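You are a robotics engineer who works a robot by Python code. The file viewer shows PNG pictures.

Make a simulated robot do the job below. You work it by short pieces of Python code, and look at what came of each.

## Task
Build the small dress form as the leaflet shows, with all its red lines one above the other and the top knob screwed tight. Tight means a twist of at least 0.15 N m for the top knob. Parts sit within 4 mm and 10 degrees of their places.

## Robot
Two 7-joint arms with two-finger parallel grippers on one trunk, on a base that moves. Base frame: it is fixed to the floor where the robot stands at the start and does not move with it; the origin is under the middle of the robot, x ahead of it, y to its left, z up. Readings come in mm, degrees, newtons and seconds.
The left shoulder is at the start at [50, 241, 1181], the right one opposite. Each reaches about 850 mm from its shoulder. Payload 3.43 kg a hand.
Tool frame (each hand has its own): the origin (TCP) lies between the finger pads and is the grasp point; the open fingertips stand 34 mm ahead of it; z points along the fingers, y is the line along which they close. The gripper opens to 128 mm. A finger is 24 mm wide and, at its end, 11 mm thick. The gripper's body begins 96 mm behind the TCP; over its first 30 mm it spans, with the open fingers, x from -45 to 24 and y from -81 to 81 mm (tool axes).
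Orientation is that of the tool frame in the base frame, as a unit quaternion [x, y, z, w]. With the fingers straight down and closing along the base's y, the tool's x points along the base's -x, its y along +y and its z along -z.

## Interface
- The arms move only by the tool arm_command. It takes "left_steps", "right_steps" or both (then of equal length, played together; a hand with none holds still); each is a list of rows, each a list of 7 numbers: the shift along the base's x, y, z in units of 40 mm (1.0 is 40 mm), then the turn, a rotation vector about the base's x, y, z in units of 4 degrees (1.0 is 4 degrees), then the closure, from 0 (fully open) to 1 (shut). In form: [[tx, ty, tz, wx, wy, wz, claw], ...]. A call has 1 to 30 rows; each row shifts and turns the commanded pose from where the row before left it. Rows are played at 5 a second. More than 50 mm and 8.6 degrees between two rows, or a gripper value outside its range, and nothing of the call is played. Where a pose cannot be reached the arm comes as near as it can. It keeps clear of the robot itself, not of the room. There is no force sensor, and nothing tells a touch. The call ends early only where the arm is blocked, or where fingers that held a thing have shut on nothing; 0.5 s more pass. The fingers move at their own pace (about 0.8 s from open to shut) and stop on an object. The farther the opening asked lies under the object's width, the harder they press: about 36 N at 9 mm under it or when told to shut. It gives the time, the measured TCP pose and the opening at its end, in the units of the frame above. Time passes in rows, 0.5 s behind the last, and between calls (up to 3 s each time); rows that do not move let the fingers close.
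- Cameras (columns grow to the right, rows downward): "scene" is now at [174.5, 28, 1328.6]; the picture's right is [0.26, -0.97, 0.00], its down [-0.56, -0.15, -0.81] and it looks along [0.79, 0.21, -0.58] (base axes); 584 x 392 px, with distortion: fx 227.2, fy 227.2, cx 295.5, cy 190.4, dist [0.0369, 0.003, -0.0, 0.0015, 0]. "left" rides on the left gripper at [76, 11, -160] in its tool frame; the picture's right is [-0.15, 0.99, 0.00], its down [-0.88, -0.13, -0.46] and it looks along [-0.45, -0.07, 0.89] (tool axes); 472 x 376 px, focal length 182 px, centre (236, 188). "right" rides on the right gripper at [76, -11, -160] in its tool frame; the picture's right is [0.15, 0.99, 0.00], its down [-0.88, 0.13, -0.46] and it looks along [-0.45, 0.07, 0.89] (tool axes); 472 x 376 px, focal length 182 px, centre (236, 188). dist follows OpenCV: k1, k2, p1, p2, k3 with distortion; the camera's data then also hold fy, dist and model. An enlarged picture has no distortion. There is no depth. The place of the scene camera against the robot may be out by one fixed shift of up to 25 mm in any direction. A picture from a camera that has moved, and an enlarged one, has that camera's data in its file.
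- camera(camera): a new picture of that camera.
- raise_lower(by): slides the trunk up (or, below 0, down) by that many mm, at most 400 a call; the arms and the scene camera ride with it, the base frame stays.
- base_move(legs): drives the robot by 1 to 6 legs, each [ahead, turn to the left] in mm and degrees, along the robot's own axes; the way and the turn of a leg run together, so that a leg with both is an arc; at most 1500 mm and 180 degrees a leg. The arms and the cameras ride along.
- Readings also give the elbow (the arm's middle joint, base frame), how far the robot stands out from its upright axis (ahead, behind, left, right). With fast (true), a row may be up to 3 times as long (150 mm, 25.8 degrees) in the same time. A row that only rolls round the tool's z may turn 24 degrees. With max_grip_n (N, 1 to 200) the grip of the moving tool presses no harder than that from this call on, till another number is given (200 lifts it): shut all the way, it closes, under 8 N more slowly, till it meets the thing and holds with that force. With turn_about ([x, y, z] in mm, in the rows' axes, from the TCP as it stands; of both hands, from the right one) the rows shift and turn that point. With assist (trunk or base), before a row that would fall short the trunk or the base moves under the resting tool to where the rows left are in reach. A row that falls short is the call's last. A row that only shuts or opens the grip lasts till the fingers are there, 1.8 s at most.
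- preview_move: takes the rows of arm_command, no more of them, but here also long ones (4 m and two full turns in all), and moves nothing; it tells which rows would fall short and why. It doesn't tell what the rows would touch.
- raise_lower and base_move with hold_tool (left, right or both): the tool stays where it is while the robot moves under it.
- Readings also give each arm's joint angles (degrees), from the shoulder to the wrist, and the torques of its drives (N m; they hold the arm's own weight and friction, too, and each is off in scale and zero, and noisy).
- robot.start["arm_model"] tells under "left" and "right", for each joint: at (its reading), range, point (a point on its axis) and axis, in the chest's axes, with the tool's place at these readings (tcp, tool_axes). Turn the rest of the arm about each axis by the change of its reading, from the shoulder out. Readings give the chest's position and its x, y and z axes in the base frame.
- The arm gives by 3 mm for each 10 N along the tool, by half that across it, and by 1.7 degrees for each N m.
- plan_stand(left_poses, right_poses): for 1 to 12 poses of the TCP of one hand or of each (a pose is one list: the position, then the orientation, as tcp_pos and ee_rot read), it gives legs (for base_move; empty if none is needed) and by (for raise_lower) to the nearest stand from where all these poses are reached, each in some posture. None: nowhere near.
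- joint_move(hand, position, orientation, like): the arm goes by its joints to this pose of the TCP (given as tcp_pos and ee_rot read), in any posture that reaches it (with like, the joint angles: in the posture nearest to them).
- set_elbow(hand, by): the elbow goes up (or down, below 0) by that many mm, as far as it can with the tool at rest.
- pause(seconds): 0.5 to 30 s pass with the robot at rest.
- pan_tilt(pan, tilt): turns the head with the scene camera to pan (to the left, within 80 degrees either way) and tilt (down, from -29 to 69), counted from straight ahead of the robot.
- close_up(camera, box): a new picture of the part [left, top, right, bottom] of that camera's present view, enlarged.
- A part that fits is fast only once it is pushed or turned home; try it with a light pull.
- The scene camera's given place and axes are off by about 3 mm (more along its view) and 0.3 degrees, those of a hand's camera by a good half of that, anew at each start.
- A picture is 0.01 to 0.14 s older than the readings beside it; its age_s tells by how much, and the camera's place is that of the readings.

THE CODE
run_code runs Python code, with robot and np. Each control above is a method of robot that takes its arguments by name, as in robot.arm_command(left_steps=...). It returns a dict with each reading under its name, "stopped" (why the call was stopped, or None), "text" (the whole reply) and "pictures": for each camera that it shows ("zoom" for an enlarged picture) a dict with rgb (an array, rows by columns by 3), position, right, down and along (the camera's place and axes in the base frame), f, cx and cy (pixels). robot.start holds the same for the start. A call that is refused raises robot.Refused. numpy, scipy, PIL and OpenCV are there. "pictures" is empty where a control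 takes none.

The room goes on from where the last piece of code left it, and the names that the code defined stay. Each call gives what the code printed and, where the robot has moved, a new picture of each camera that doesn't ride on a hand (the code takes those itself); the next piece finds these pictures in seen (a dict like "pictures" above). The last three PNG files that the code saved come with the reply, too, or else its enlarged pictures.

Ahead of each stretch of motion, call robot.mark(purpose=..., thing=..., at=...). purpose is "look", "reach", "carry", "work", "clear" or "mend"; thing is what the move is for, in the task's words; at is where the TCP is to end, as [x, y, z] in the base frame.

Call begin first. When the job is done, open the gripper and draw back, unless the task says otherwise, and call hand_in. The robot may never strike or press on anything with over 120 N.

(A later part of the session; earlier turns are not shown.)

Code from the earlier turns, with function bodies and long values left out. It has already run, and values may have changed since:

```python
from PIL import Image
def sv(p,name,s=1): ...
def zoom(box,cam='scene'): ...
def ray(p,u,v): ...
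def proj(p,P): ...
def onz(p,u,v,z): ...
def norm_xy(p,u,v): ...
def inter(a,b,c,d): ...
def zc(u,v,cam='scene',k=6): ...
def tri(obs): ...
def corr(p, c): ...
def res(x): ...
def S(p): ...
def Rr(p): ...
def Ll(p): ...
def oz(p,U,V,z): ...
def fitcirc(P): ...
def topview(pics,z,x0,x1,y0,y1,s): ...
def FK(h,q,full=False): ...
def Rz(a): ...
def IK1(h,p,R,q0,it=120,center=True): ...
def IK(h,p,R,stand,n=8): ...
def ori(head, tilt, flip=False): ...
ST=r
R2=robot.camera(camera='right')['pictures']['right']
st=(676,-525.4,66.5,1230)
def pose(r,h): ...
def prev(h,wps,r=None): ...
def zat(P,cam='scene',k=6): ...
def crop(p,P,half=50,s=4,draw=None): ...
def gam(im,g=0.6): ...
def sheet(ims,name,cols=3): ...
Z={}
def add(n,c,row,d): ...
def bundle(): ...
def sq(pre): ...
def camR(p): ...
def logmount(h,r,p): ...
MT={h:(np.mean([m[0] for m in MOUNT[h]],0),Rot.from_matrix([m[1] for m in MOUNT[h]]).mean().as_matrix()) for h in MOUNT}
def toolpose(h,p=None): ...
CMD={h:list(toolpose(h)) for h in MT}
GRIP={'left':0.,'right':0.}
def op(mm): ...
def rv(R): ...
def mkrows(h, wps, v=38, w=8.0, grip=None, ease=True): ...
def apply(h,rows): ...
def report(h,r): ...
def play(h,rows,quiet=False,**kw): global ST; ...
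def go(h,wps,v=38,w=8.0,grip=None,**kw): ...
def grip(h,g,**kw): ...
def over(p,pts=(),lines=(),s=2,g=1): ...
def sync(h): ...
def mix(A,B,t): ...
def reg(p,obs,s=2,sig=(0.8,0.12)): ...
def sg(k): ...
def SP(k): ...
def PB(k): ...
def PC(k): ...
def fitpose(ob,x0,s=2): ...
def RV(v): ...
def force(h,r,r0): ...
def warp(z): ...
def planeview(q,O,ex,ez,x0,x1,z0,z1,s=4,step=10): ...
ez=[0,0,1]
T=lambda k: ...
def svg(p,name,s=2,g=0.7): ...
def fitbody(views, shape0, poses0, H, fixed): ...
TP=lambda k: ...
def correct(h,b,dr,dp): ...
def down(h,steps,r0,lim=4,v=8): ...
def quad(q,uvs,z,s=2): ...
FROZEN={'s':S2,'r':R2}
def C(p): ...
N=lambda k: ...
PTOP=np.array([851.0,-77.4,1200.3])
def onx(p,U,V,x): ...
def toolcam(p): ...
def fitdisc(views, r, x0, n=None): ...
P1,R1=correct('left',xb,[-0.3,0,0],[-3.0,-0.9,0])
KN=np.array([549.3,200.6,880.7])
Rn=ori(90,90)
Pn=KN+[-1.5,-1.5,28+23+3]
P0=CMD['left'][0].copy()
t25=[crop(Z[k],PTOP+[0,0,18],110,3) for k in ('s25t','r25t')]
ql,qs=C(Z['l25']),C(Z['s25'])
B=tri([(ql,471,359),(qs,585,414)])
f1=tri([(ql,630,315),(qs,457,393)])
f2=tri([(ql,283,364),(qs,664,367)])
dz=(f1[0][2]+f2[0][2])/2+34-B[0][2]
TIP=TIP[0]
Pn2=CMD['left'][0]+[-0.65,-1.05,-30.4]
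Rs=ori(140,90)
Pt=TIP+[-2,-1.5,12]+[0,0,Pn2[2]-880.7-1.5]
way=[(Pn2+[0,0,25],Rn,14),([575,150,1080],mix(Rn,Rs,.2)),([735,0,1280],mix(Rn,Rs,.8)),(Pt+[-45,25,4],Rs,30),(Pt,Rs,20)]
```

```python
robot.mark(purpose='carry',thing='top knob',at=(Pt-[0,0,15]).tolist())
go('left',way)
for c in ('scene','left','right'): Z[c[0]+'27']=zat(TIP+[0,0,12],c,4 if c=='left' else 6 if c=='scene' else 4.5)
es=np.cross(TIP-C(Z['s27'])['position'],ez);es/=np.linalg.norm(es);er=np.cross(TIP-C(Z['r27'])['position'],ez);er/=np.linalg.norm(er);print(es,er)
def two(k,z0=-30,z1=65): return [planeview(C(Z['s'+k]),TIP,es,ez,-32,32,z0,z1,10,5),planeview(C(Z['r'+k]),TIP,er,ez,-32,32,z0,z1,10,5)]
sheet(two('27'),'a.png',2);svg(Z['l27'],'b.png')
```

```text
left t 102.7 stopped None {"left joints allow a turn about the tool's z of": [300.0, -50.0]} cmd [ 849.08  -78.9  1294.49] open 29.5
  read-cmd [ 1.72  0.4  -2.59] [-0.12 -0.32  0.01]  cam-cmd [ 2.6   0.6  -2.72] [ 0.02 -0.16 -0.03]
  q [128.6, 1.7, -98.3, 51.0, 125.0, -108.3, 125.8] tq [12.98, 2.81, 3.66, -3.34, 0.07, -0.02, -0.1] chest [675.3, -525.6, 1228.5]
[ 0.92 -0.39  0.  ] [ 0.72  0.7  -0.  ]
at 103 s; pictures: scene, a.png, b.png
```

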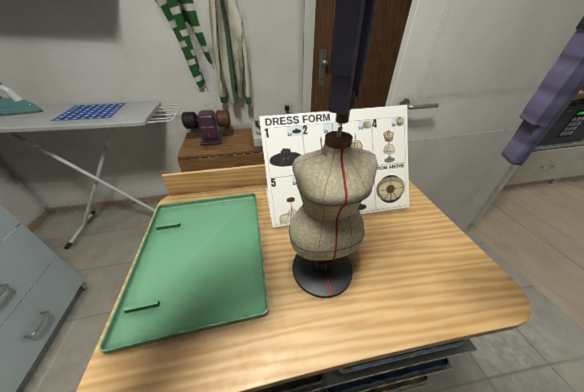

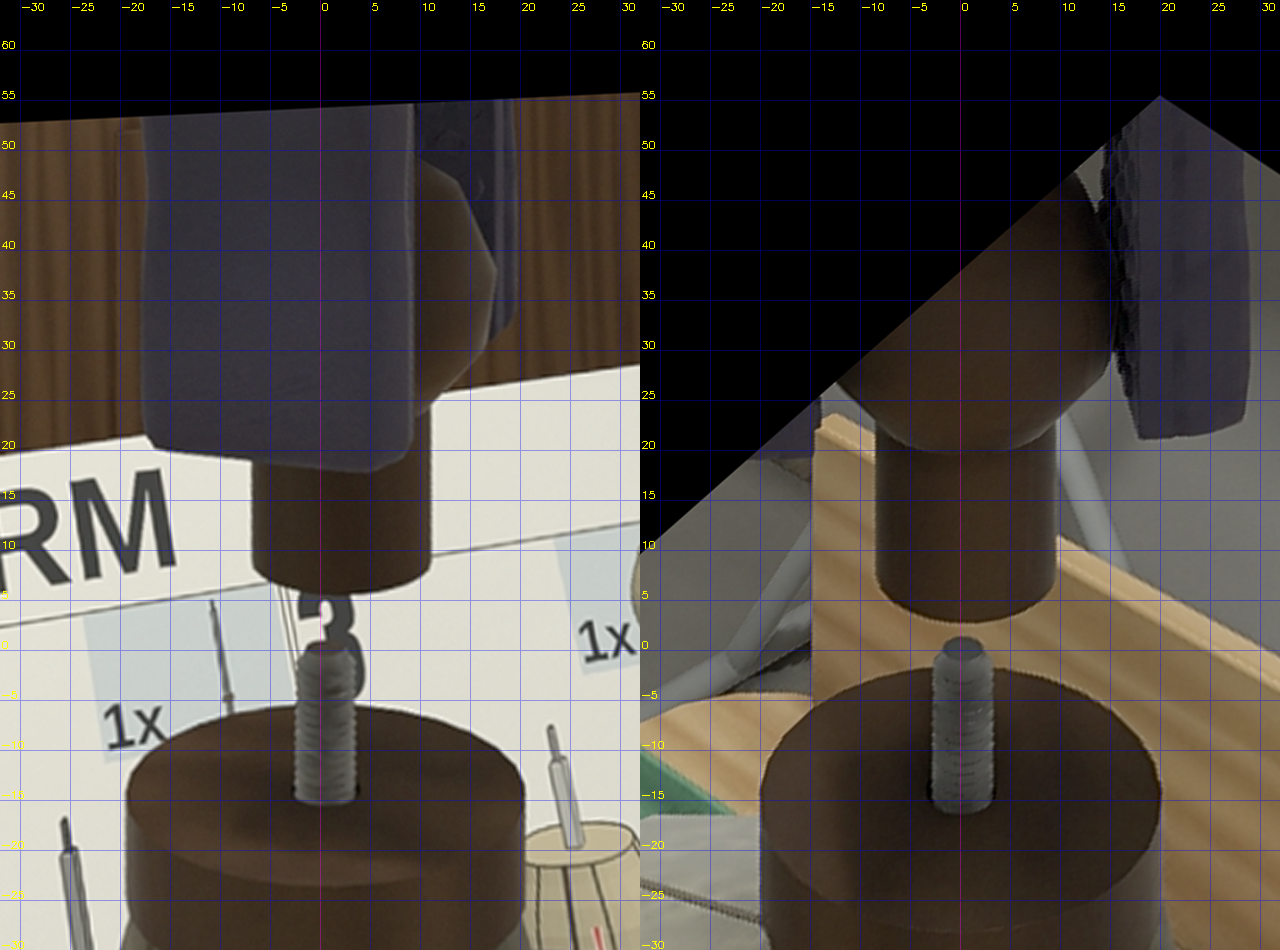

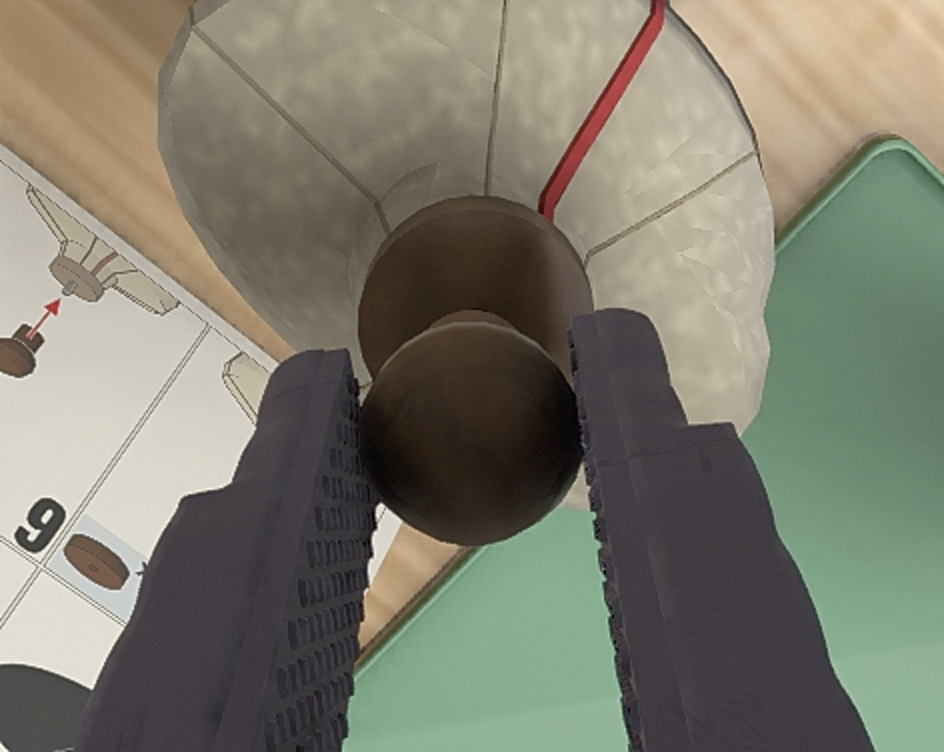

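```python
P1=CMD['left'][0]+[-1.2,1.1,0];ZT=P1[2]-8.5   # commanded z at which the knob's foot is level with the tip
go('left',[(P1-[0,0,4],Rs,3),(P1-[0,0,8],Rs,3)]);r0=ST
def shot(k):
    for c in ('scene','right'): Z[c[0]+k]=zat(TIP+[0,0,5],c,6 if c=='scene' else 4.5)
shot('28a')
down('left',[3.5],r0,v=1.5)
shot('28b')
sheet(two('28a',-25,30)+two('28b',-25,30),'a.png',2)
```

```text
left t 103.8 stopped None {"left joints allow a turn about the tool's z of": [300.0, -50.0]} cmd [ 847.88  -77.8  1286.49] open 29.5
  read-cmd [ 2.02  1.2  -3.69] [-0.12 -0.32  0.01]  cam-cmd [ 2.84  1.5  -1.45] [ 0.11 -0.19 -0.09]
  q [128.0, 2.6, -98.3, 52.9, 124.7, -107.3, 126.4] tq [13.28, 4.18, 3.67, -3.06, 0.06, 0.09, 0.03] chest [675.4, -525.6, 1228.5]
[ 847.88  -77.8  1282.99] [ 1.42  0.8  -2.59] [ 2.17 -0.46 -1.54] F [ 0.1  -0.23 -0.55] [12.96, 3.98, 3.88, -2.73, 0.0, 0.09, 0.02]
at 105 s; pictures: scene, a.png
```

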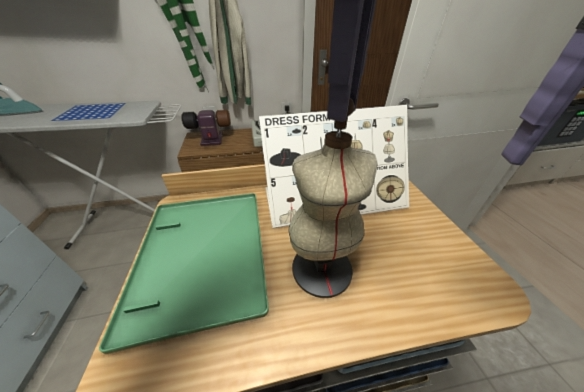

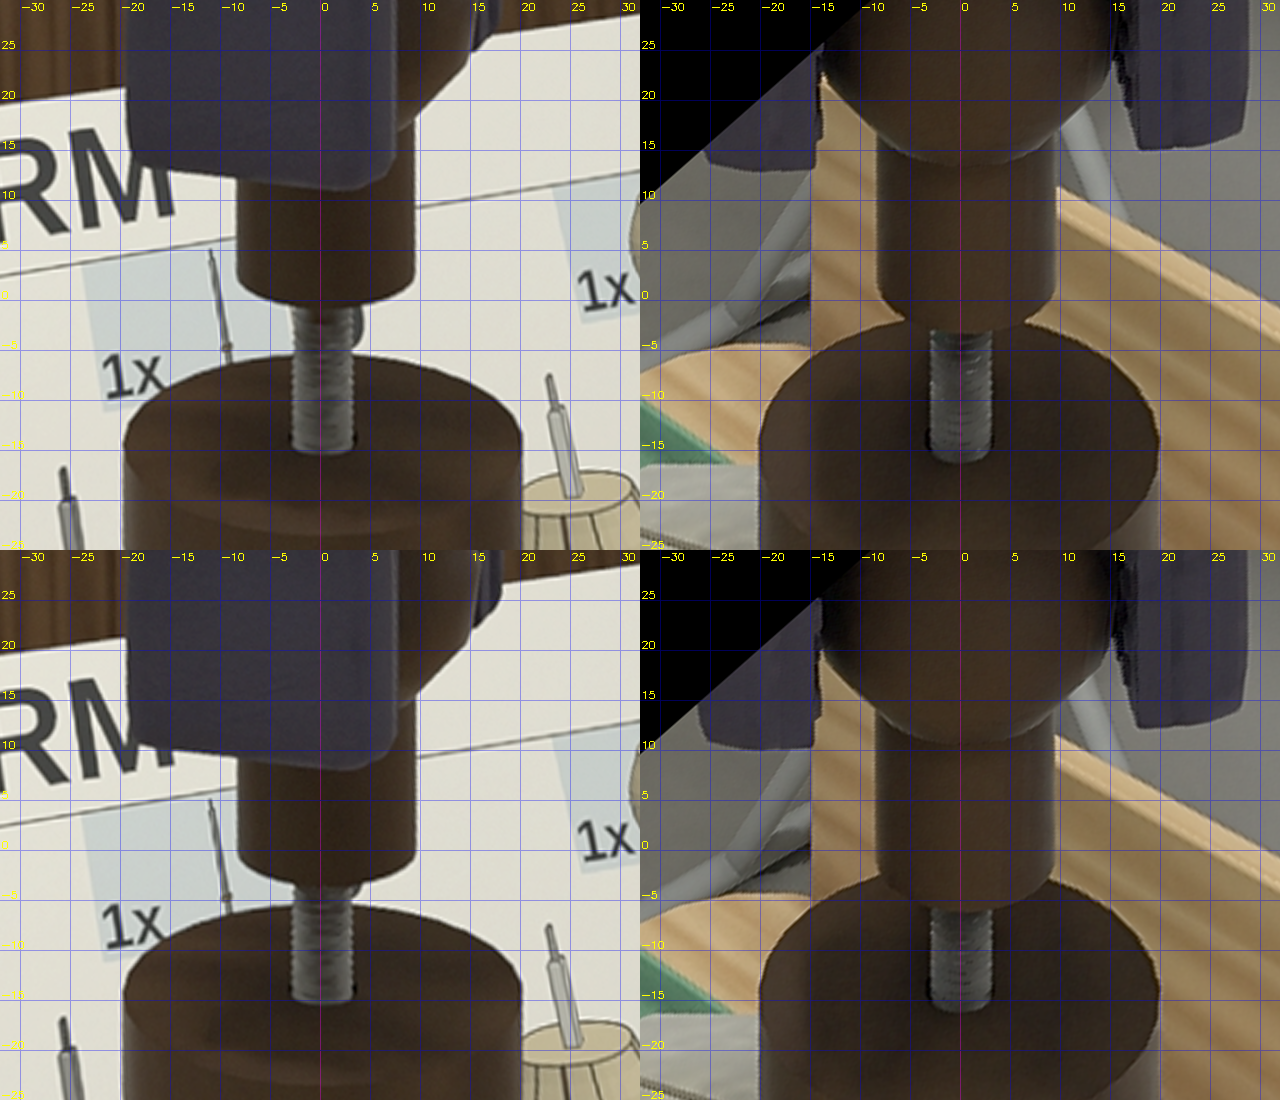

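```python
go('left',[(CMD['left'][0]+[-0.45,-0.05,-3],Rs)],v=1.5);f=force('left',ST,r0);print(f)
shot('29a')
sheet(two('29a',-25,30),'a.png',2)
```

```text
left t 105.9 stopped None {"left joints allow a turn about the tool's z of": [300.0, -50.0]} cmd [ 847.43  -77.85 1279.99] open 29.5
  read-cmd [ 1.67  1.65 -2.49] [-0.12 -0.32  0.01]  cam-cmd [ 2.36  0.93 -1.86] [-0.04 -0.14 -0.1 ]
  q [127.5, 3.4, -98.3, 54.8, 124.5, -106.4, 127.1] tq [13.17, 3.43, 3.95, -3.22, 0.01, 0.15, 0.05] chest [675.4, -525.6, 1228.5]
[ 0.5  -0.15  0.05]
at 106 s; pictures: scene, a.png
```

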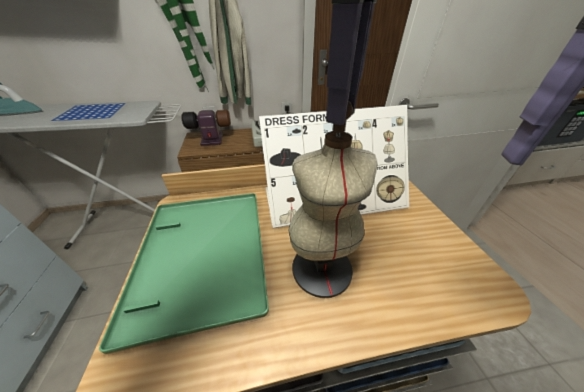

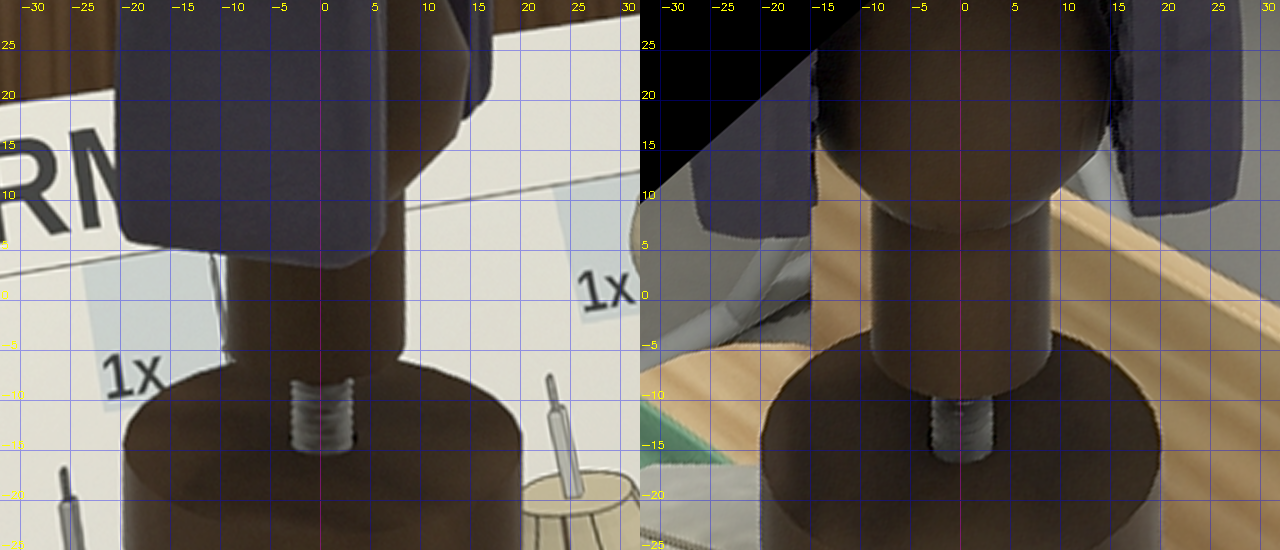

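```python
go('left',[(CMD['left'][0]+[0.25,-0.15,-3],Rs)],v=1.5,quiet=True);f=force('left',ST,r0);print(f)
if f[2]>-2: down('left',[2,2,2],r0,lim=2,v=1.5)
shot('29b')
sheet(two('29b',-25,30),'a.png',2)
```

```text
[ 0.36 -0.4   0.11]
[ 847.68  -78.   1274.99] [ 1.72  1.5  -1.69] [ 1.99  1.61 -1.49] F [0.22 0.1  0.05] [13.13, 3.93, 3.86, -3.16, -0.02, 0.12, 0.07]
[ 847.68  -78.   1272.99] [ 0.82  1.2  -1.09] [0.64 2.28 0.14] F [ 0.4  -0.21 -1.62] [12.63, 3.66, 3.77, -2.34, -0.08, 0.16, 0.07]
[ 847.68  -78.   1270.99] [0.22 0.2  1.01] [1.86 0.6  1.69] F [ 0.6  -0.52 -6.42] [10.56, 2.96, 2.82, -1.57, 0.04, 0.19, 0.06]
at 109 s; pictures: scene, a.png
```

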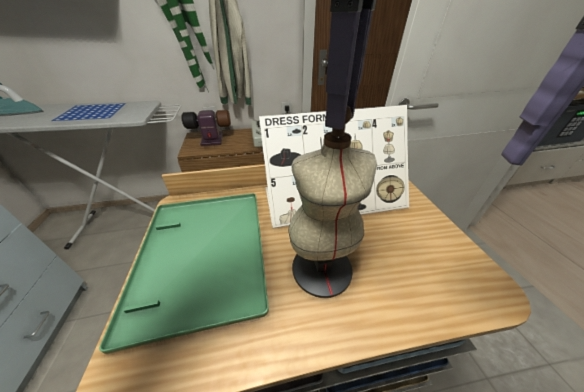

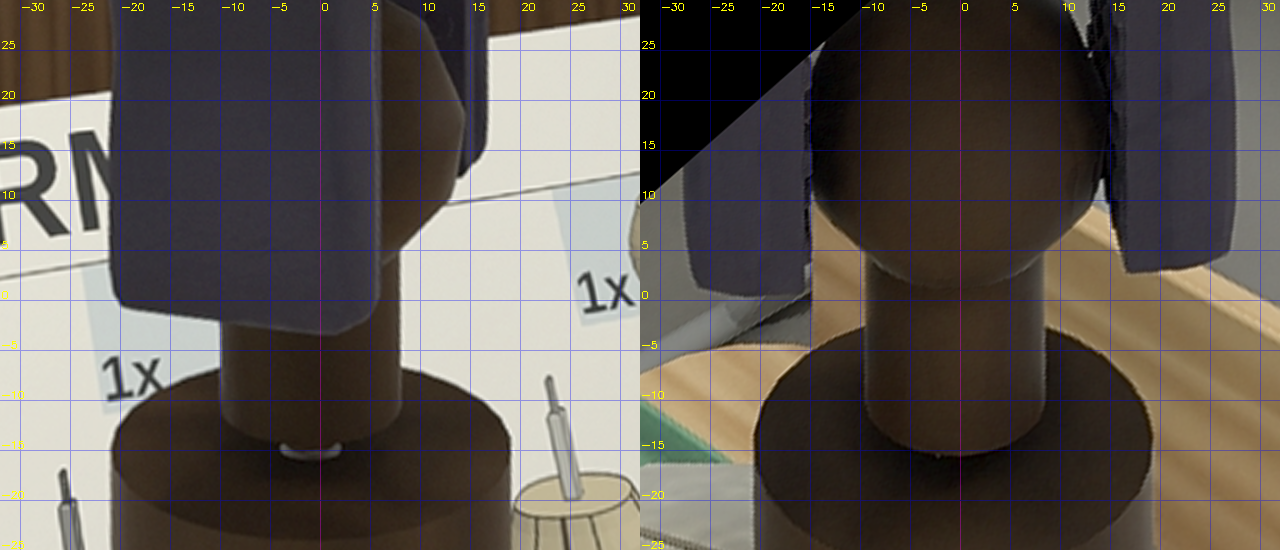

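```python
robot.mark(purpose='work',thing='top knob',at=(CMD['left'][0]-[0,0,2]).tolist())
def roll(deg,per=20,g=None):
    n=int(np.ceil(abs(deg)/per));wt=np.r_[.5,np.ones(max(n-1,0)),.5] if n>1 else np.ones(1)
    return [[0,0,0,0,0,float(deg*w/wt.sum()/4),GRIP['left'] if g is None else g] for w in wt]
play('left',[[0.9/40,0.1/40,0.5/40,0,0,-1.5,1.0]]+roll(-134,14));print(force('left',ST,r0));shot('30a')
if abs(ST['left_joint torques'][6])<0.15 and not ST['stopped']:
    play('left',roll(-145,16));print(force('left',ST,r0))
shot('30b')
sheet(two('30a',-35,25)+two('30b',-35,25),'a.png',2)
```

```text
left t 111.3 stopped None {"left joints allow a turn about the tool's z of": [160.0, -200.0]} cmd [ 848.58  -77.9  1271.49] open 29.5
  read-cmd [ 0.52 -1.   -0.29] [-0.11 -0.11 -0.  ]  cam-cmd [ 1.17 -0.17  0.75] [ 0.06 -0.27 -0.13]
  q [122.5, 4.0, -89.2, 55.7, 116.4, -110.0, -9.9] tq [11.76, 3.04, 3.61, -1.39, 0.0, 0.1, 0.04] chest [675.7, -525.4, 1229.0]
[ 0.33 -1.31 -3.85]
left t 113.9 stopped None {"left joints allow a turn about the tool's z of": [20.0, -340.0]} cmd [ 848.58  -77.9  1271.49] open 29.5
  read-cmd [ 2.82  1.3  -1.59] [ 0.44  0.14 -0.2 ]  cam-cmd [0.52 1.77 0.9 ] [ 0.19  0.17 -0.18]
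  q [122.3, 3.9, -89.0, 56.0, 115.8, -110.0, -154.7] tq [12.51, 3.17, 4.14, -1.74, 0.0, 0.13, -0.05] chest [675.3, -524.6, 1229.5]
[ 0.5  -1.29 -1.79]
at 114 s; pictures: scene, a.png
```

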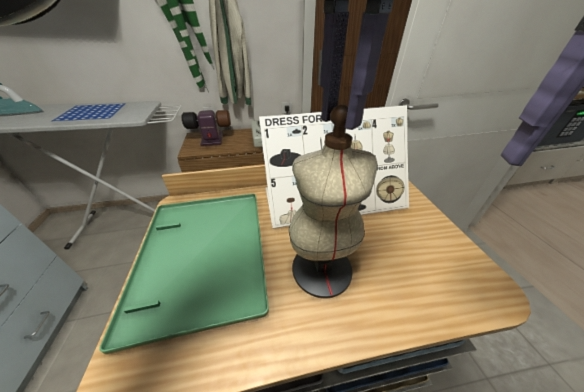

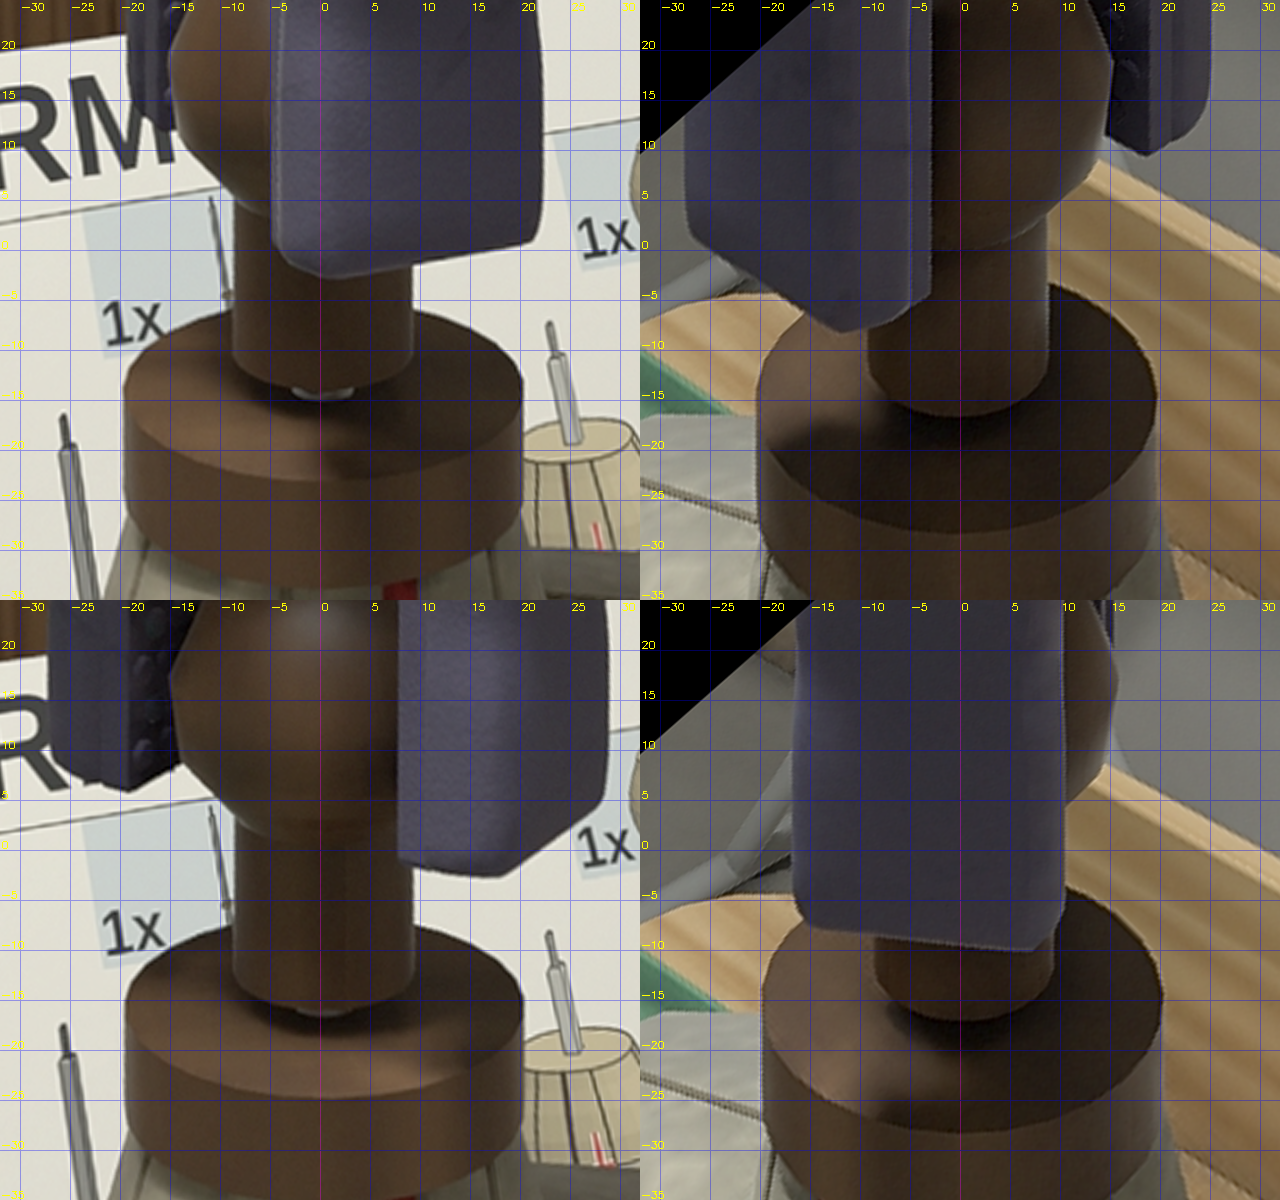

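```python
pr,Rr0=toolpose('right',R2);CMD['right']=[pr,Rr0];print(pr)
HB=np.array([851.0,-77.3+4,1012.5])
for fl in (1,0):
    Rg=ori(180.3,22,fl);Pg=HB-14*Rg[:,2]
    print(fl,Pg,rv(Rg@Rr0.T),prev('right',[(Pg+[125,0,35],Rg),(Pg,Rg)]),IK('right',Pg,Rg,st,3))
```

```text
[1079.63 -216.81 1253.94]
1 [ 863.98  -73.23 1017.74] [-39.52  59.79 -57.8 ] every row is in reach [(41, 0, [76, 25, -89, 62, -29, 74, -95], [1133, -363, 1161])]
0 [ 863.98  -73.23 1017.74] [65.96 43.36 98.29] right hand would fall short: row 1, 2 (row 1: joint 7 at its end (1 is at the shoulder); short by 151.0 mm and 72.0 degrees; another posture of the arm reaches the last pose; with assist the robot looks for a place from which the rows are in reach) [(33, 2, [64, 22, -63, 62, -51, 82, 95], [1116, -371, 1108])]
at 114 s; pictures: scene
```

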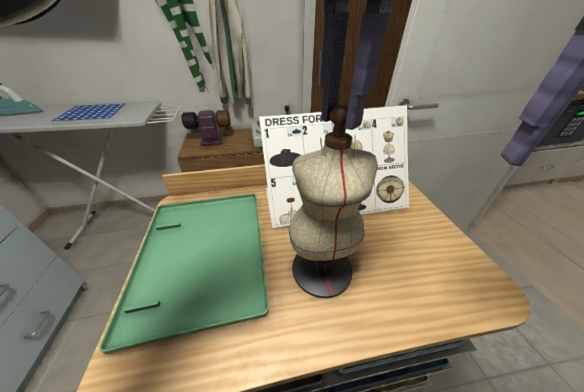

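```python
Rg=ori(180.3,22,1);Pg=HB-14*Rg[:,2]
def both(lr,rr,**kw):
    global ST
    n=max(len(lr),len(rr));lr=lr+[[0]*6+[lr[-1][6]]]*(n-len(lr));rr=rr+[[0]*6+[rr[-1][6]]]*(n-len(rr))
    r=robot.arm_command(left_steps=lr,right_steps=rr,**kw);ST=r;apply('left',lr);apply('right',rr);report('left',r);report('right',r)
    return not r['stopped']
robot.mark(purpose='work',thing='top knob',at=(CMD['left'][0]-[0,0,1]).tolist())
grip('left',op(42),quiet=True)
FROZEN.pop('r')
both(roll(318,23.5),mkrows('right',[(Pg+[150,-10,60],mix(Rr0,Rg,.95),28),(Pg+[95,0,10],Rg,22)]))
grip('left',1.0,max_grip_n=13,quiet=True);r0=ST
def stroke(deg,per=18,dz=None):
    dz=deg/360 if dz is None else dz
    return play('left',[[0,0,-dz/40,0,0,-2.0,1.0]]+roll(-(deg-8),per))
stroke(318,dz=0.5);print(force('left',ST,r0))
def look(k):
    Z['s'+k]=zat(TIP+[0,0,-5]);return planeview(C(Z['s'+k]),TIP,es,ez,-32,32,-40,25,14,5)
Image.fromarray(look('31')).save('a.png')
p=robot.camera(camera='right')['pictures']['right'];p['cam']='r';Z['r31']=p
hpts=[[851+75,-77.3,1012.5],[851+49.3,-77.3,1078],[851+61.2,-77.3,1130]]
Z['r31']=zat([900,-75,1030],'right',1.6);Image.fromarray(over(Z['r31'],hpts,g=.8)).save('b.png')
```

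```text
left t 118.5 stopped None {"left joints allow a turn about the tool's z of": [330.0, -30.0], "right joints allow a turn about the tool's z of": [290.0, -70.0]} cmd [ 848.58  -77.9  1271.49] open 42.6
  read-cmd [ 1.22  0.2  -2.59] [-0.01 -0.23 -0.11]  cam-cmd [ 0.31  0.75 -0.84] [-0.12 -0.16 -0.13]
  q [137.3, 0.3, -119.9, 56.4, 143.6, -97.2, 152.8] tq [12.25, 4.59, 3.49, -4.09, 0.0, 0.15, -0.07] chest [676.2, -525.5, 1228.8]
right t 118.5 stopped None {"left joints allow a turn about the tool's z of": [330.0, -30.0], "right joints allow a turn about the tool's z of": [290.0, -70.0]} cmd [ 958.98  -73.23 1027.74] open 127.9
  read-cmd [-0.78  2.03  1.06] [ 0.06  0.08 -0.21]  cam-cmd [ 0.69  2.93 -1.31] [ 0.15  0.07 -0.17]
  q [79.5, 25.8, -92.2, 45.0, -24.2, 89.6, -102.2] tq [13.84, -0.18, 2.42, 0.98, 1.42, 0.18, 0.04] chest [676.2, -525.5, 1228.8]
left t 124.5 stopped None {"left joints allow a turn about the tool's z of": [20.0, -340.0]} cmd [ 848.58  -77.9  1270.99] open 29.7
  read-cmd [ 3.02  0.6  -2.49] [ 0.08  0.51 -0.2 ]  cam-cmd [ 2.08  1.05 -1.59] [-0.06  0.39 -0.08]
  q [122.3, 3.5, -89.5, 55.5, 116.1, -109.9, -155.0] tq [13.26, 3.83, 4.27, -2.02, -0.08, 0.04, -0.02] chest [676.0, -525.5, 1229.0]
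[ 0.   -2.64  0.22]
at 124 s; pictures: scene, a.png, b.png
```

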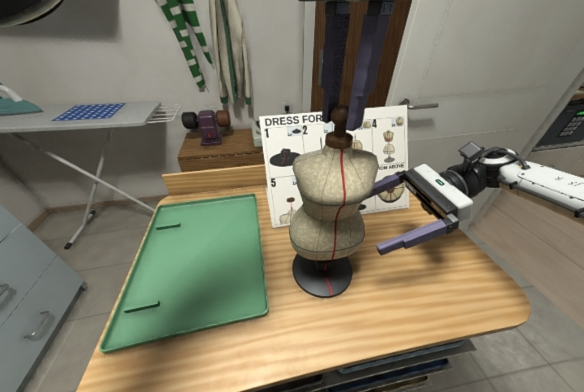

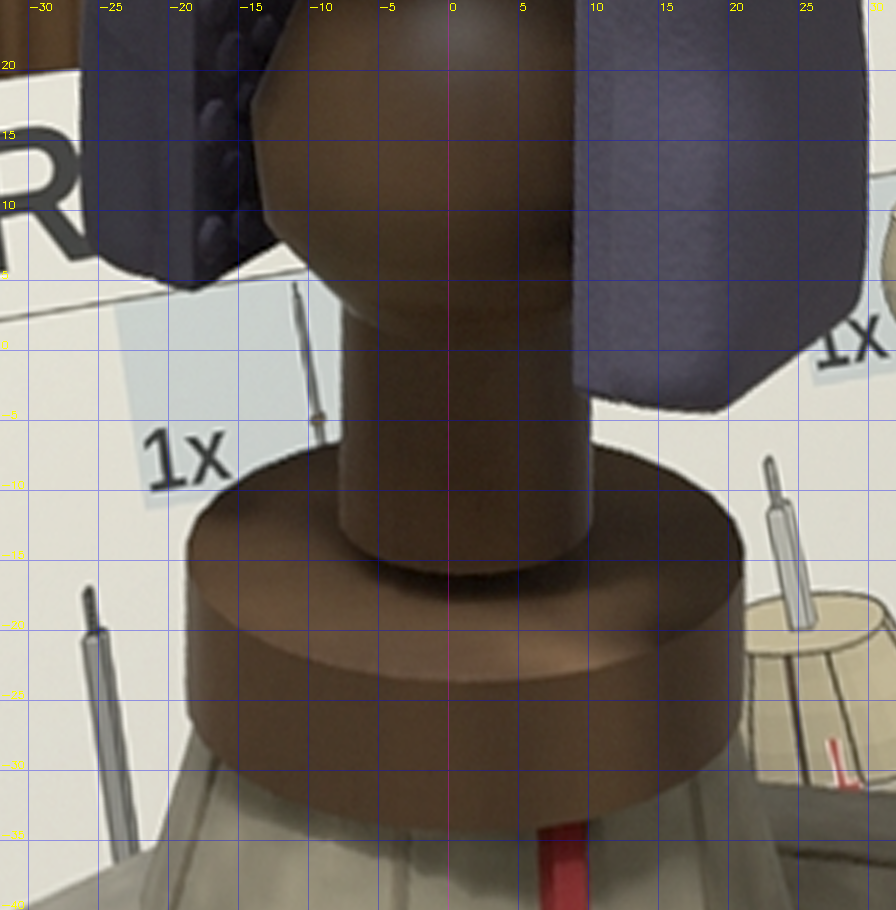

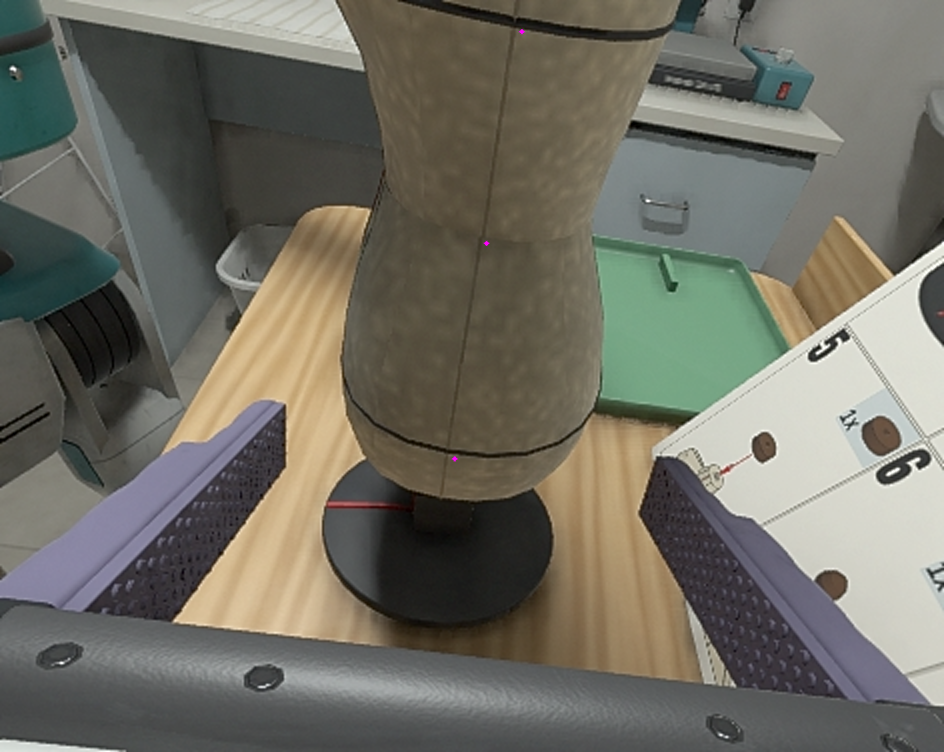

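```python
q=dict(Z['r31']);q.update(position=MT['right'][0],right=MT['right'][1][:,0],down=MT['right'][1][:,1],along=MT['right'][1][:,2])
fc=np.array([oz(q,U,V,34) for U,V in [(286,404),(654,458),(286,467),(640,511)]]);print(fc,fc.mean(0))
pc,Rc_=toolpose('right')
for P,(U,V) in zip(hpts,[(448,451),(485,236),(518,21)]):
    t=Rc_.T@(np.array(P)-pc);m=oz(q,U,V,t[2]);print(t,m,Rc_@(m-fc.mean(0)*[0,1,0]))
print(Rc_)
```

```text
[[ 12.39 -65.19  34.  ]
 [ 11.64  63.47  34.  ]
 [-10.75 -65.08  34.  ]
 [ -9.33  64.39  34.  ]] [ 0.99 -0.6  34.  ]
[ 0.04 -6.64 35.98] [ 2.9  -8.77 35.98] [-34.43  -8.24 -10.79]
[70.4  -6.41 35.3 ] [72.66 -6.69 35.3 ] [-59.9   -6.4   54.15]
[114.17  -6.32   4.81] [116.3   -7.12   4.81] [-47.95  -6.91 106.03]
[[-0.37 -0.   -0.93]
 [-0.    1.   -0.  ]
 [ 0.93  0.   -0.37]]
at 124 s; pictures: none, as the robot has not moved
```

```python
Pg2=CMD['right'][0]+[-96,-3.9,-6]
robot.mark(purpose='reach',thing='dress form, to steady it',at=Pg2.tolist())
grip('left',op(42),quiet=True)
both([[-0.4/40,0,-0.4/40,0,0,2.0,op(42)]]+roll(310,23.5),mkrows('right',[(Pg2+[65,0,0],Rg,14),(Pg2,Rg,12)]))
Z['r32a']=zat([880,-75,1020],'right',1.5);a=look('32a')
grip('right',op(92),max_grip_n=15)
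Z['r32b']=zat([880,-75,1020],'right',1.5);b=look('32b')
sheet([a[300:],b[300:]],'a.png',2);sheet([over(Z[k],hpts,s=1.6,g=.8) for k in ('r32a','r32b')],'b.png',2)
```

```text
left t 128.6 stopped None {"left joints allow a turn about the tool's z of": [330.0, -30.0], "right joints allow a turn about the tool's z of": [290.0, -90.0]} cmd [ 848.18  -77.9  1270.59] open 41.6
  read-cmd [ 2.12  0.5  -1.99] [0.25 0.33 0.12]  cam-cmd [ 0.98  2.5  -0.25] [0.07 0.32 0.15]
  q [136.6, 0.3, -118.4, 56.1, 141.9, -98.0, 153.8] tq [12.54, 4.16, 2.78, -4.59, 0.1, 0.06, -0.06] chest [676.1, -525.3, 1228.7]
right t 128.6 stopped None {"left joints allow a turn about the tool's z of": [330.0, -30.0], "right joints allow a turn about the tool's z of": [290.0, -90.0]} cmd [ 862.98  -77.13 1021.74] open 127.9
  read-cmd [-0.68  0.43  1.26] [ 0.06 -0.02 -0.2 ]  cam-cmd [ 1.96  2.1  -1.14] [ 0.12 -0.04 -0.28]
  q [78.3, 26.2, -92.1, 63.6, -26.0, 72.5, -95.2] tq [13.45, -0.77, 3.35, 1.21, 1.39, 0.08, 0.04] chest [676.1, -525.3, 1228.7]
right t 130.2 stopped None {"right joints allow a turn about the tool's z of": [290.0, -90.0]} cmd [ 862.98  -77.13 1021.74] open 109.7
  read-cmd [-0.08  2.33  0.56] [ 0.19  0.08 -0.02]  cam-cmd [ 1.48  3.3  -0.77] [ 0.29 -0.02 -0.1 ]
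  q [78.3, 26.0, -92.0, 63.2, -26.0, 72.8, -95.4] tq [12.41, -1.86, 2.2, 1.87, 0.81, 1.05, -0.02] chest [676.0, -525.2, 1228.7]
at 130 s; pictures: scene, a.png, b.png
```

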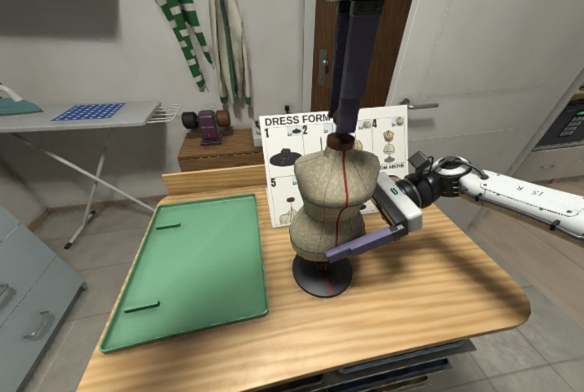

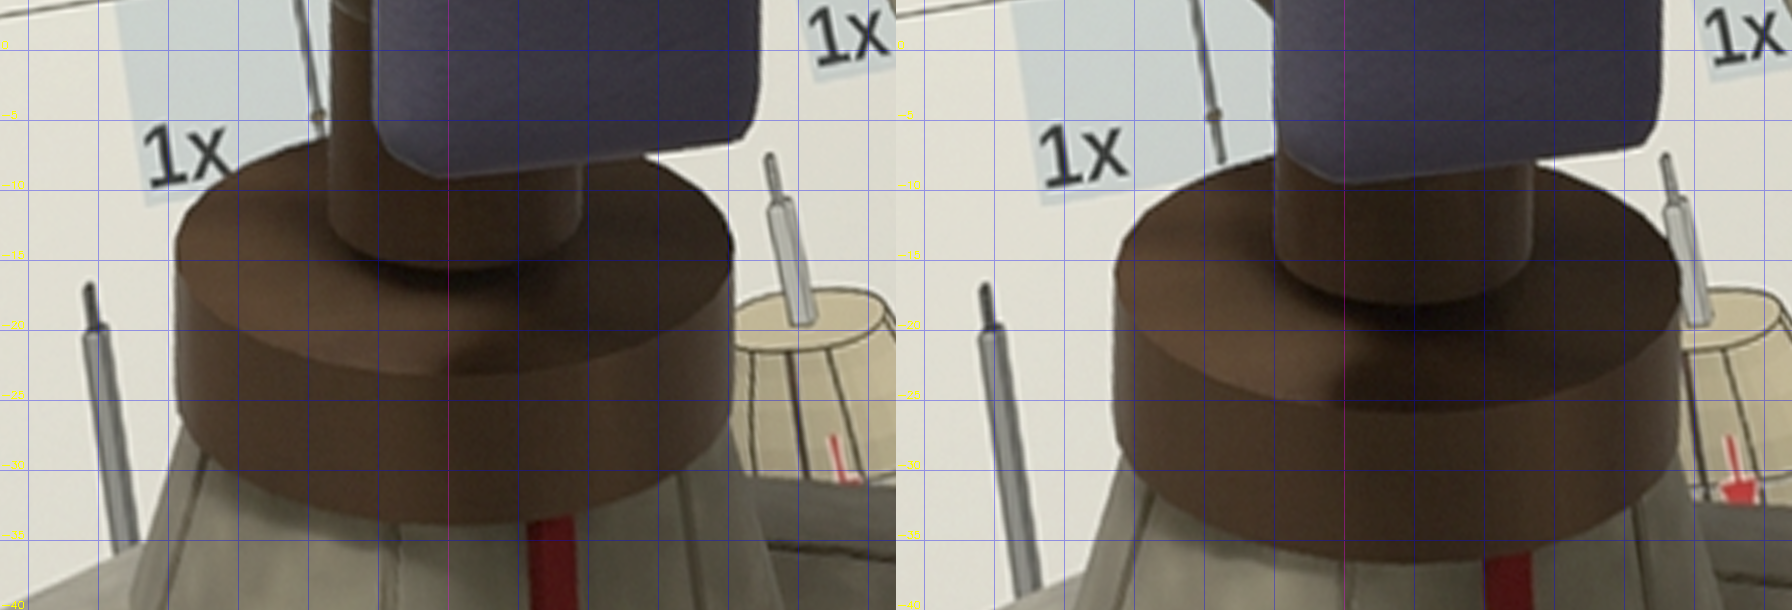

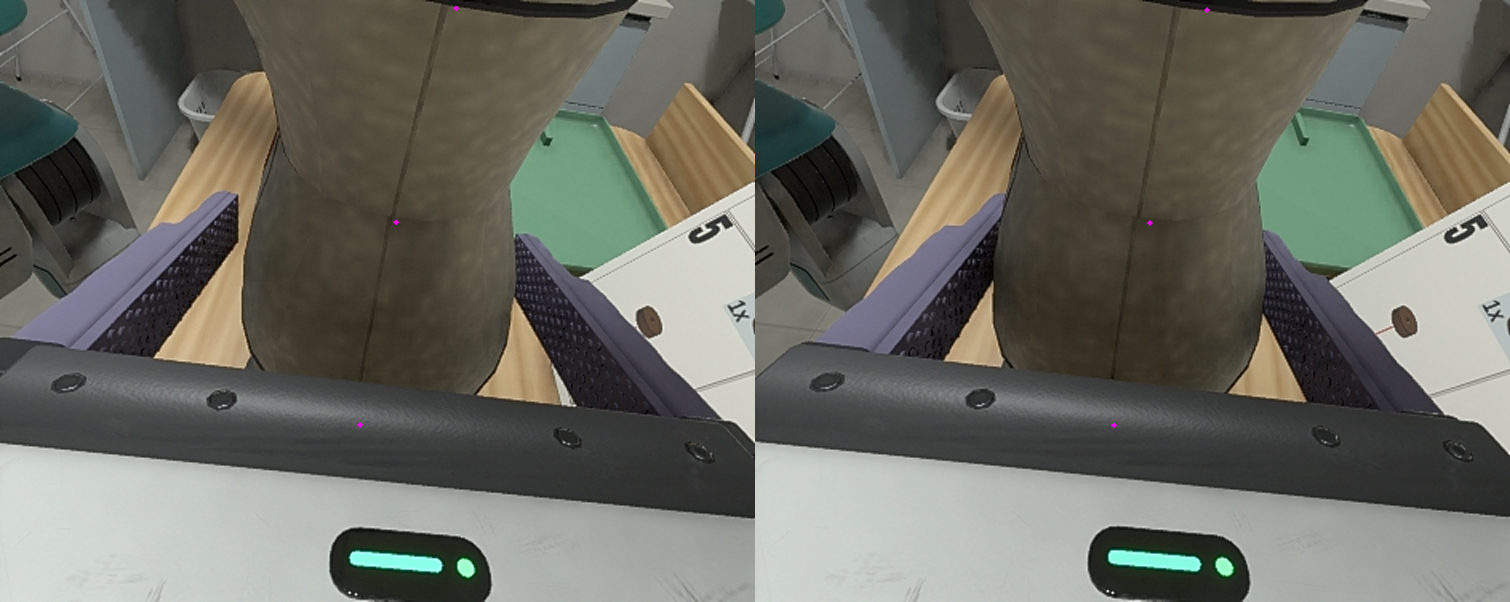

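```python
go('right',[(CMD['right'][0]+[-0.4,2.8,0],Rg)],v=1.5)
b=look('32c');sheet([a[300:],b[300:]],'a.png',2)
```

```text
right t 130.9 stopped None {"right joints allow a turn about the tool's z of": [290.0, -90.0]} cmd [ 862.58  -74.33 1021.74] open 109.7
  read-cmd [1.72 0.53 0.36] [-0.28  0.14  0.31]  cam-cmd [ 1.88  1.56 -0.93] [-0.14  0.04  0.18]
  q [78.4, 25.1, -92.0, 61.8, -26.0, 73.8, -95.3] tq [12.81, -2.08, 2.84, 0.94, 0.8, -0.46, -0.09] chest [676.0, -525.7, 1228.7]
at 131 s; pictures: scene, a.png
```

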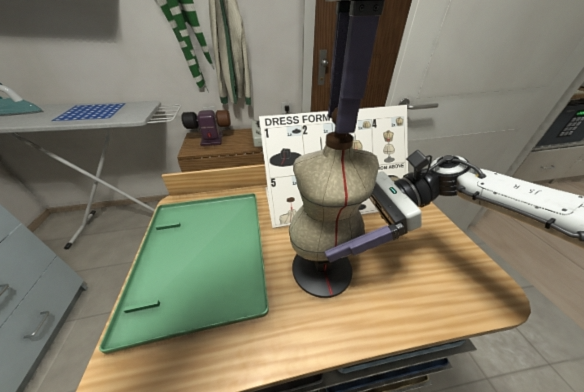

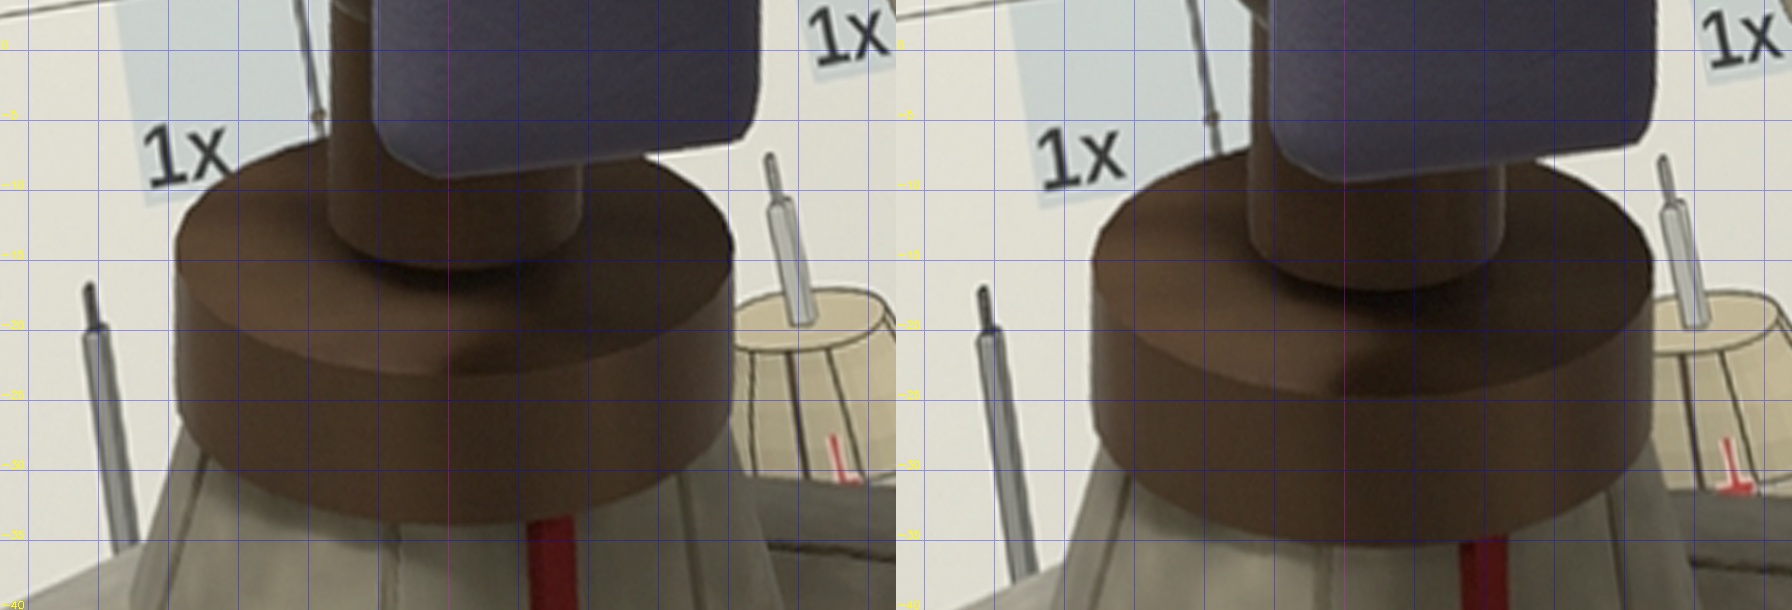

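```python
robot.mark(purpose='work',thing='top knob',at=(CMD['left'][0]-[0,0,1]).tolist())
grip('left',1.0,max_grip_n=13);r0=ST;a=look('33a')
stroke(318,dz=0.7);print(force('left',ST,r0),ST['right_joint torques'])
b=look('33b');sheet([a[200:],b[200:]],'a.png',2)
```

```text
left t 132.6 stopped None {"left joints allow a turn about the tool's z of": [330.0, -30.0]} cmd [ 848.18  -77.9  1270.59] open 29.7
  read-cmd [ 1.82 -0.   -2.39] [ 0.21 -0.24 -0.22]  cam-cmd [ 1.61  0.56 -1.78] [ 0.09 -0.09 -0.08]
  q [136.6, 0.8, -118.1, 56.8, 141.9, -97.5, 153.8] tq [13.51, 4.83, 3.26, -4.49, 0.01, 0.18, 0.01] chest [676.0, -525.6, 1228.7]
left t 137.1 stopped None {"left joints allow a turn about the tool's z of": [20.0, -340.0]} cmd [ 848.18  -77.9  1269.89] open 29.7
  read-cmd [ 2.12  0.1  -2.59] [-0.03  0.11 -0.09]  cam-cmd [ 0.32  1.66 -1.56] [-0.12  0.14  0.03]
  q [121.3, 4.0, -87.5, 56.2, 114.6, -110.6, -154.1] tq [13.48, 3.98, 4.25, -3.12, -0.31, 0.16, -0.1] chest [676.1, -525.4, 1227.9]
[ 0.27 -0.92  0.05] [12.14, -1.31, 2.07, 1.91, 0.39, 0.61, -0.22]
at 137 s; pictures: scene, a.png
```

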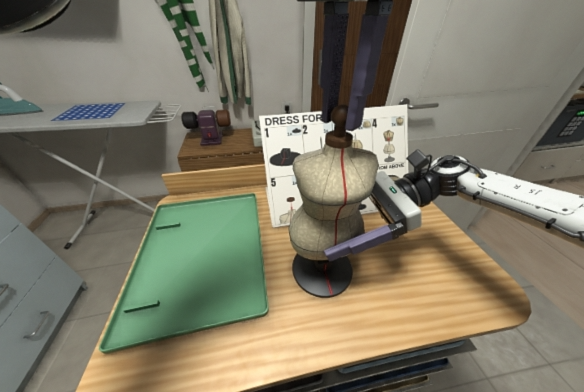

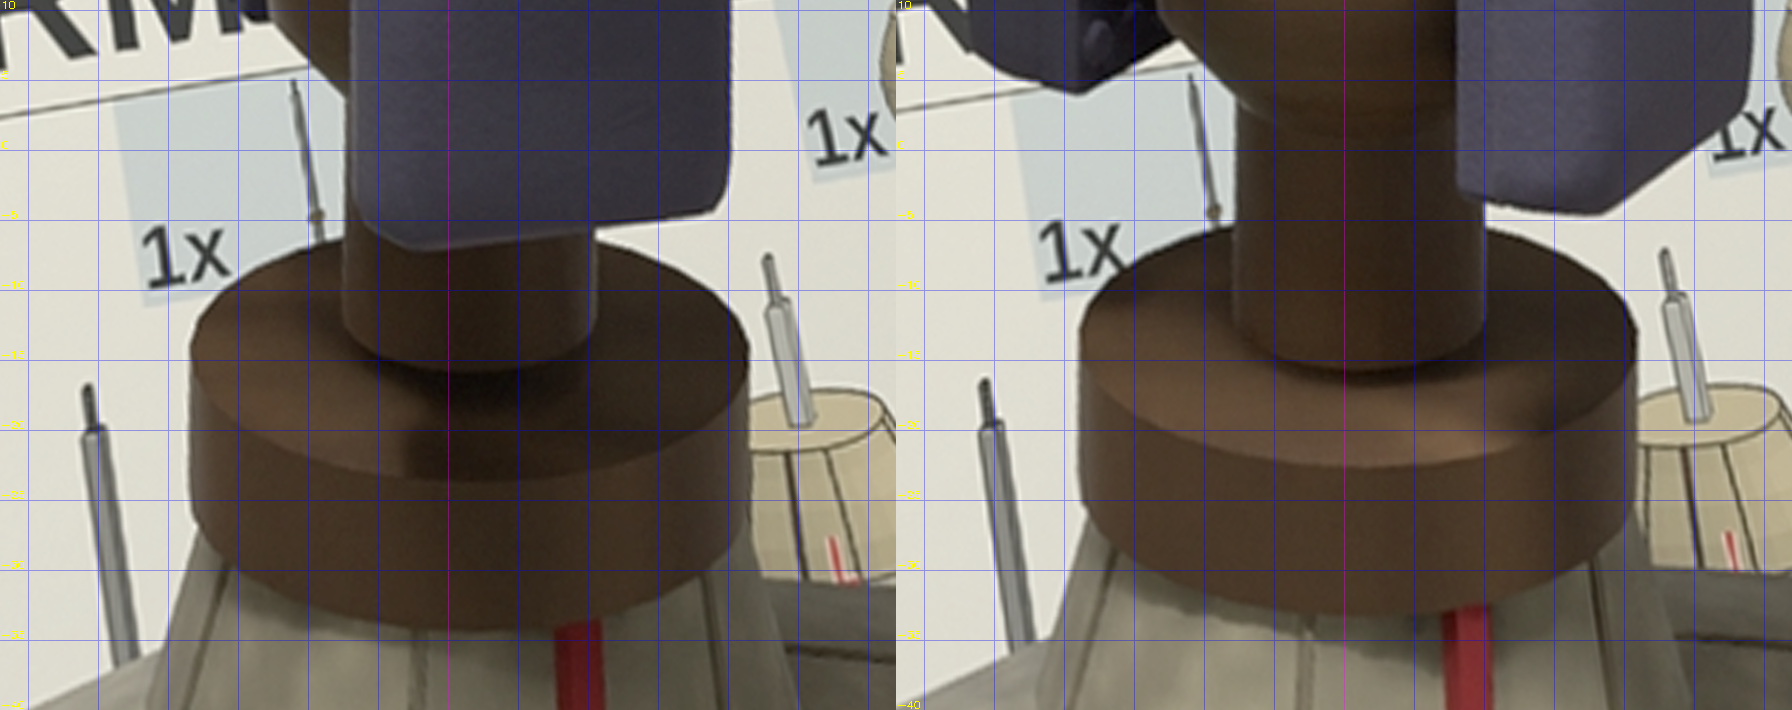

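```python
def back():
    grip('left',op(42),quiet=True)
    play('left',[[0,0,-0.2/40,0,0,2.0,op(42)]]+roll(310,23.5),quiet=True)
    grip('left',1.0,max_grip_n=13)
back();r0=ST;a=look('34a')
stroke(318,dz=0.6);print(force('left',ST,r0),ST['right_joint torques'])
b=look('34b');sheet([a[200:],b[200:]],'a.png',2)
```

```text
left t 142.7 stopped None {"left joints allow a turn about the tool's z of": [330.0, -30.0]} cmd [ 848.18  -77.9  1269.69] open 29.6
  read-cmd [ 2.02  0.9  -2.69] [ 0.12  0.11 -0.11]  cam-cmd [ 2.19  0.34 -0.06] [0.04 0.24 0.14]
  q [137.9, -0.2, -121.4, 56.4, 144.8, -96.8, 152.4] tq [12.88, 5.33, 2.51, -4.64, -0.16, 0.18, 0.09] chest [676.0, -525.4, 1228.3]
left t 147.1 stopped None {"left joints allow a turn about the tool's z of": [20.0, -340.0]} cmd [ 848.18  -77.9  1269.09] open 29.6
  read-cmd [ 2.12  0.5  -2.49] [-0.07  0.22 -0.09]  cam-cmd [ 2.97  1.73 -2.4 ] [ 0.02  0.25 -0.04]
  q [120.3, 4.0, -85.9, 56.5, 113.0, -111.3, -153.6] tq [13.67, 4.03, 4.14, -2.05, -0.33, 0.33, 0.07] chest [675.1, -524.8, 1229.2]
[ 1.11 -2.45  1.02] [12.38, -1.92, 1.75, 1.57, 0.28, 0.71, -0.17]
at 147 s; pictures: scene, a.png
```

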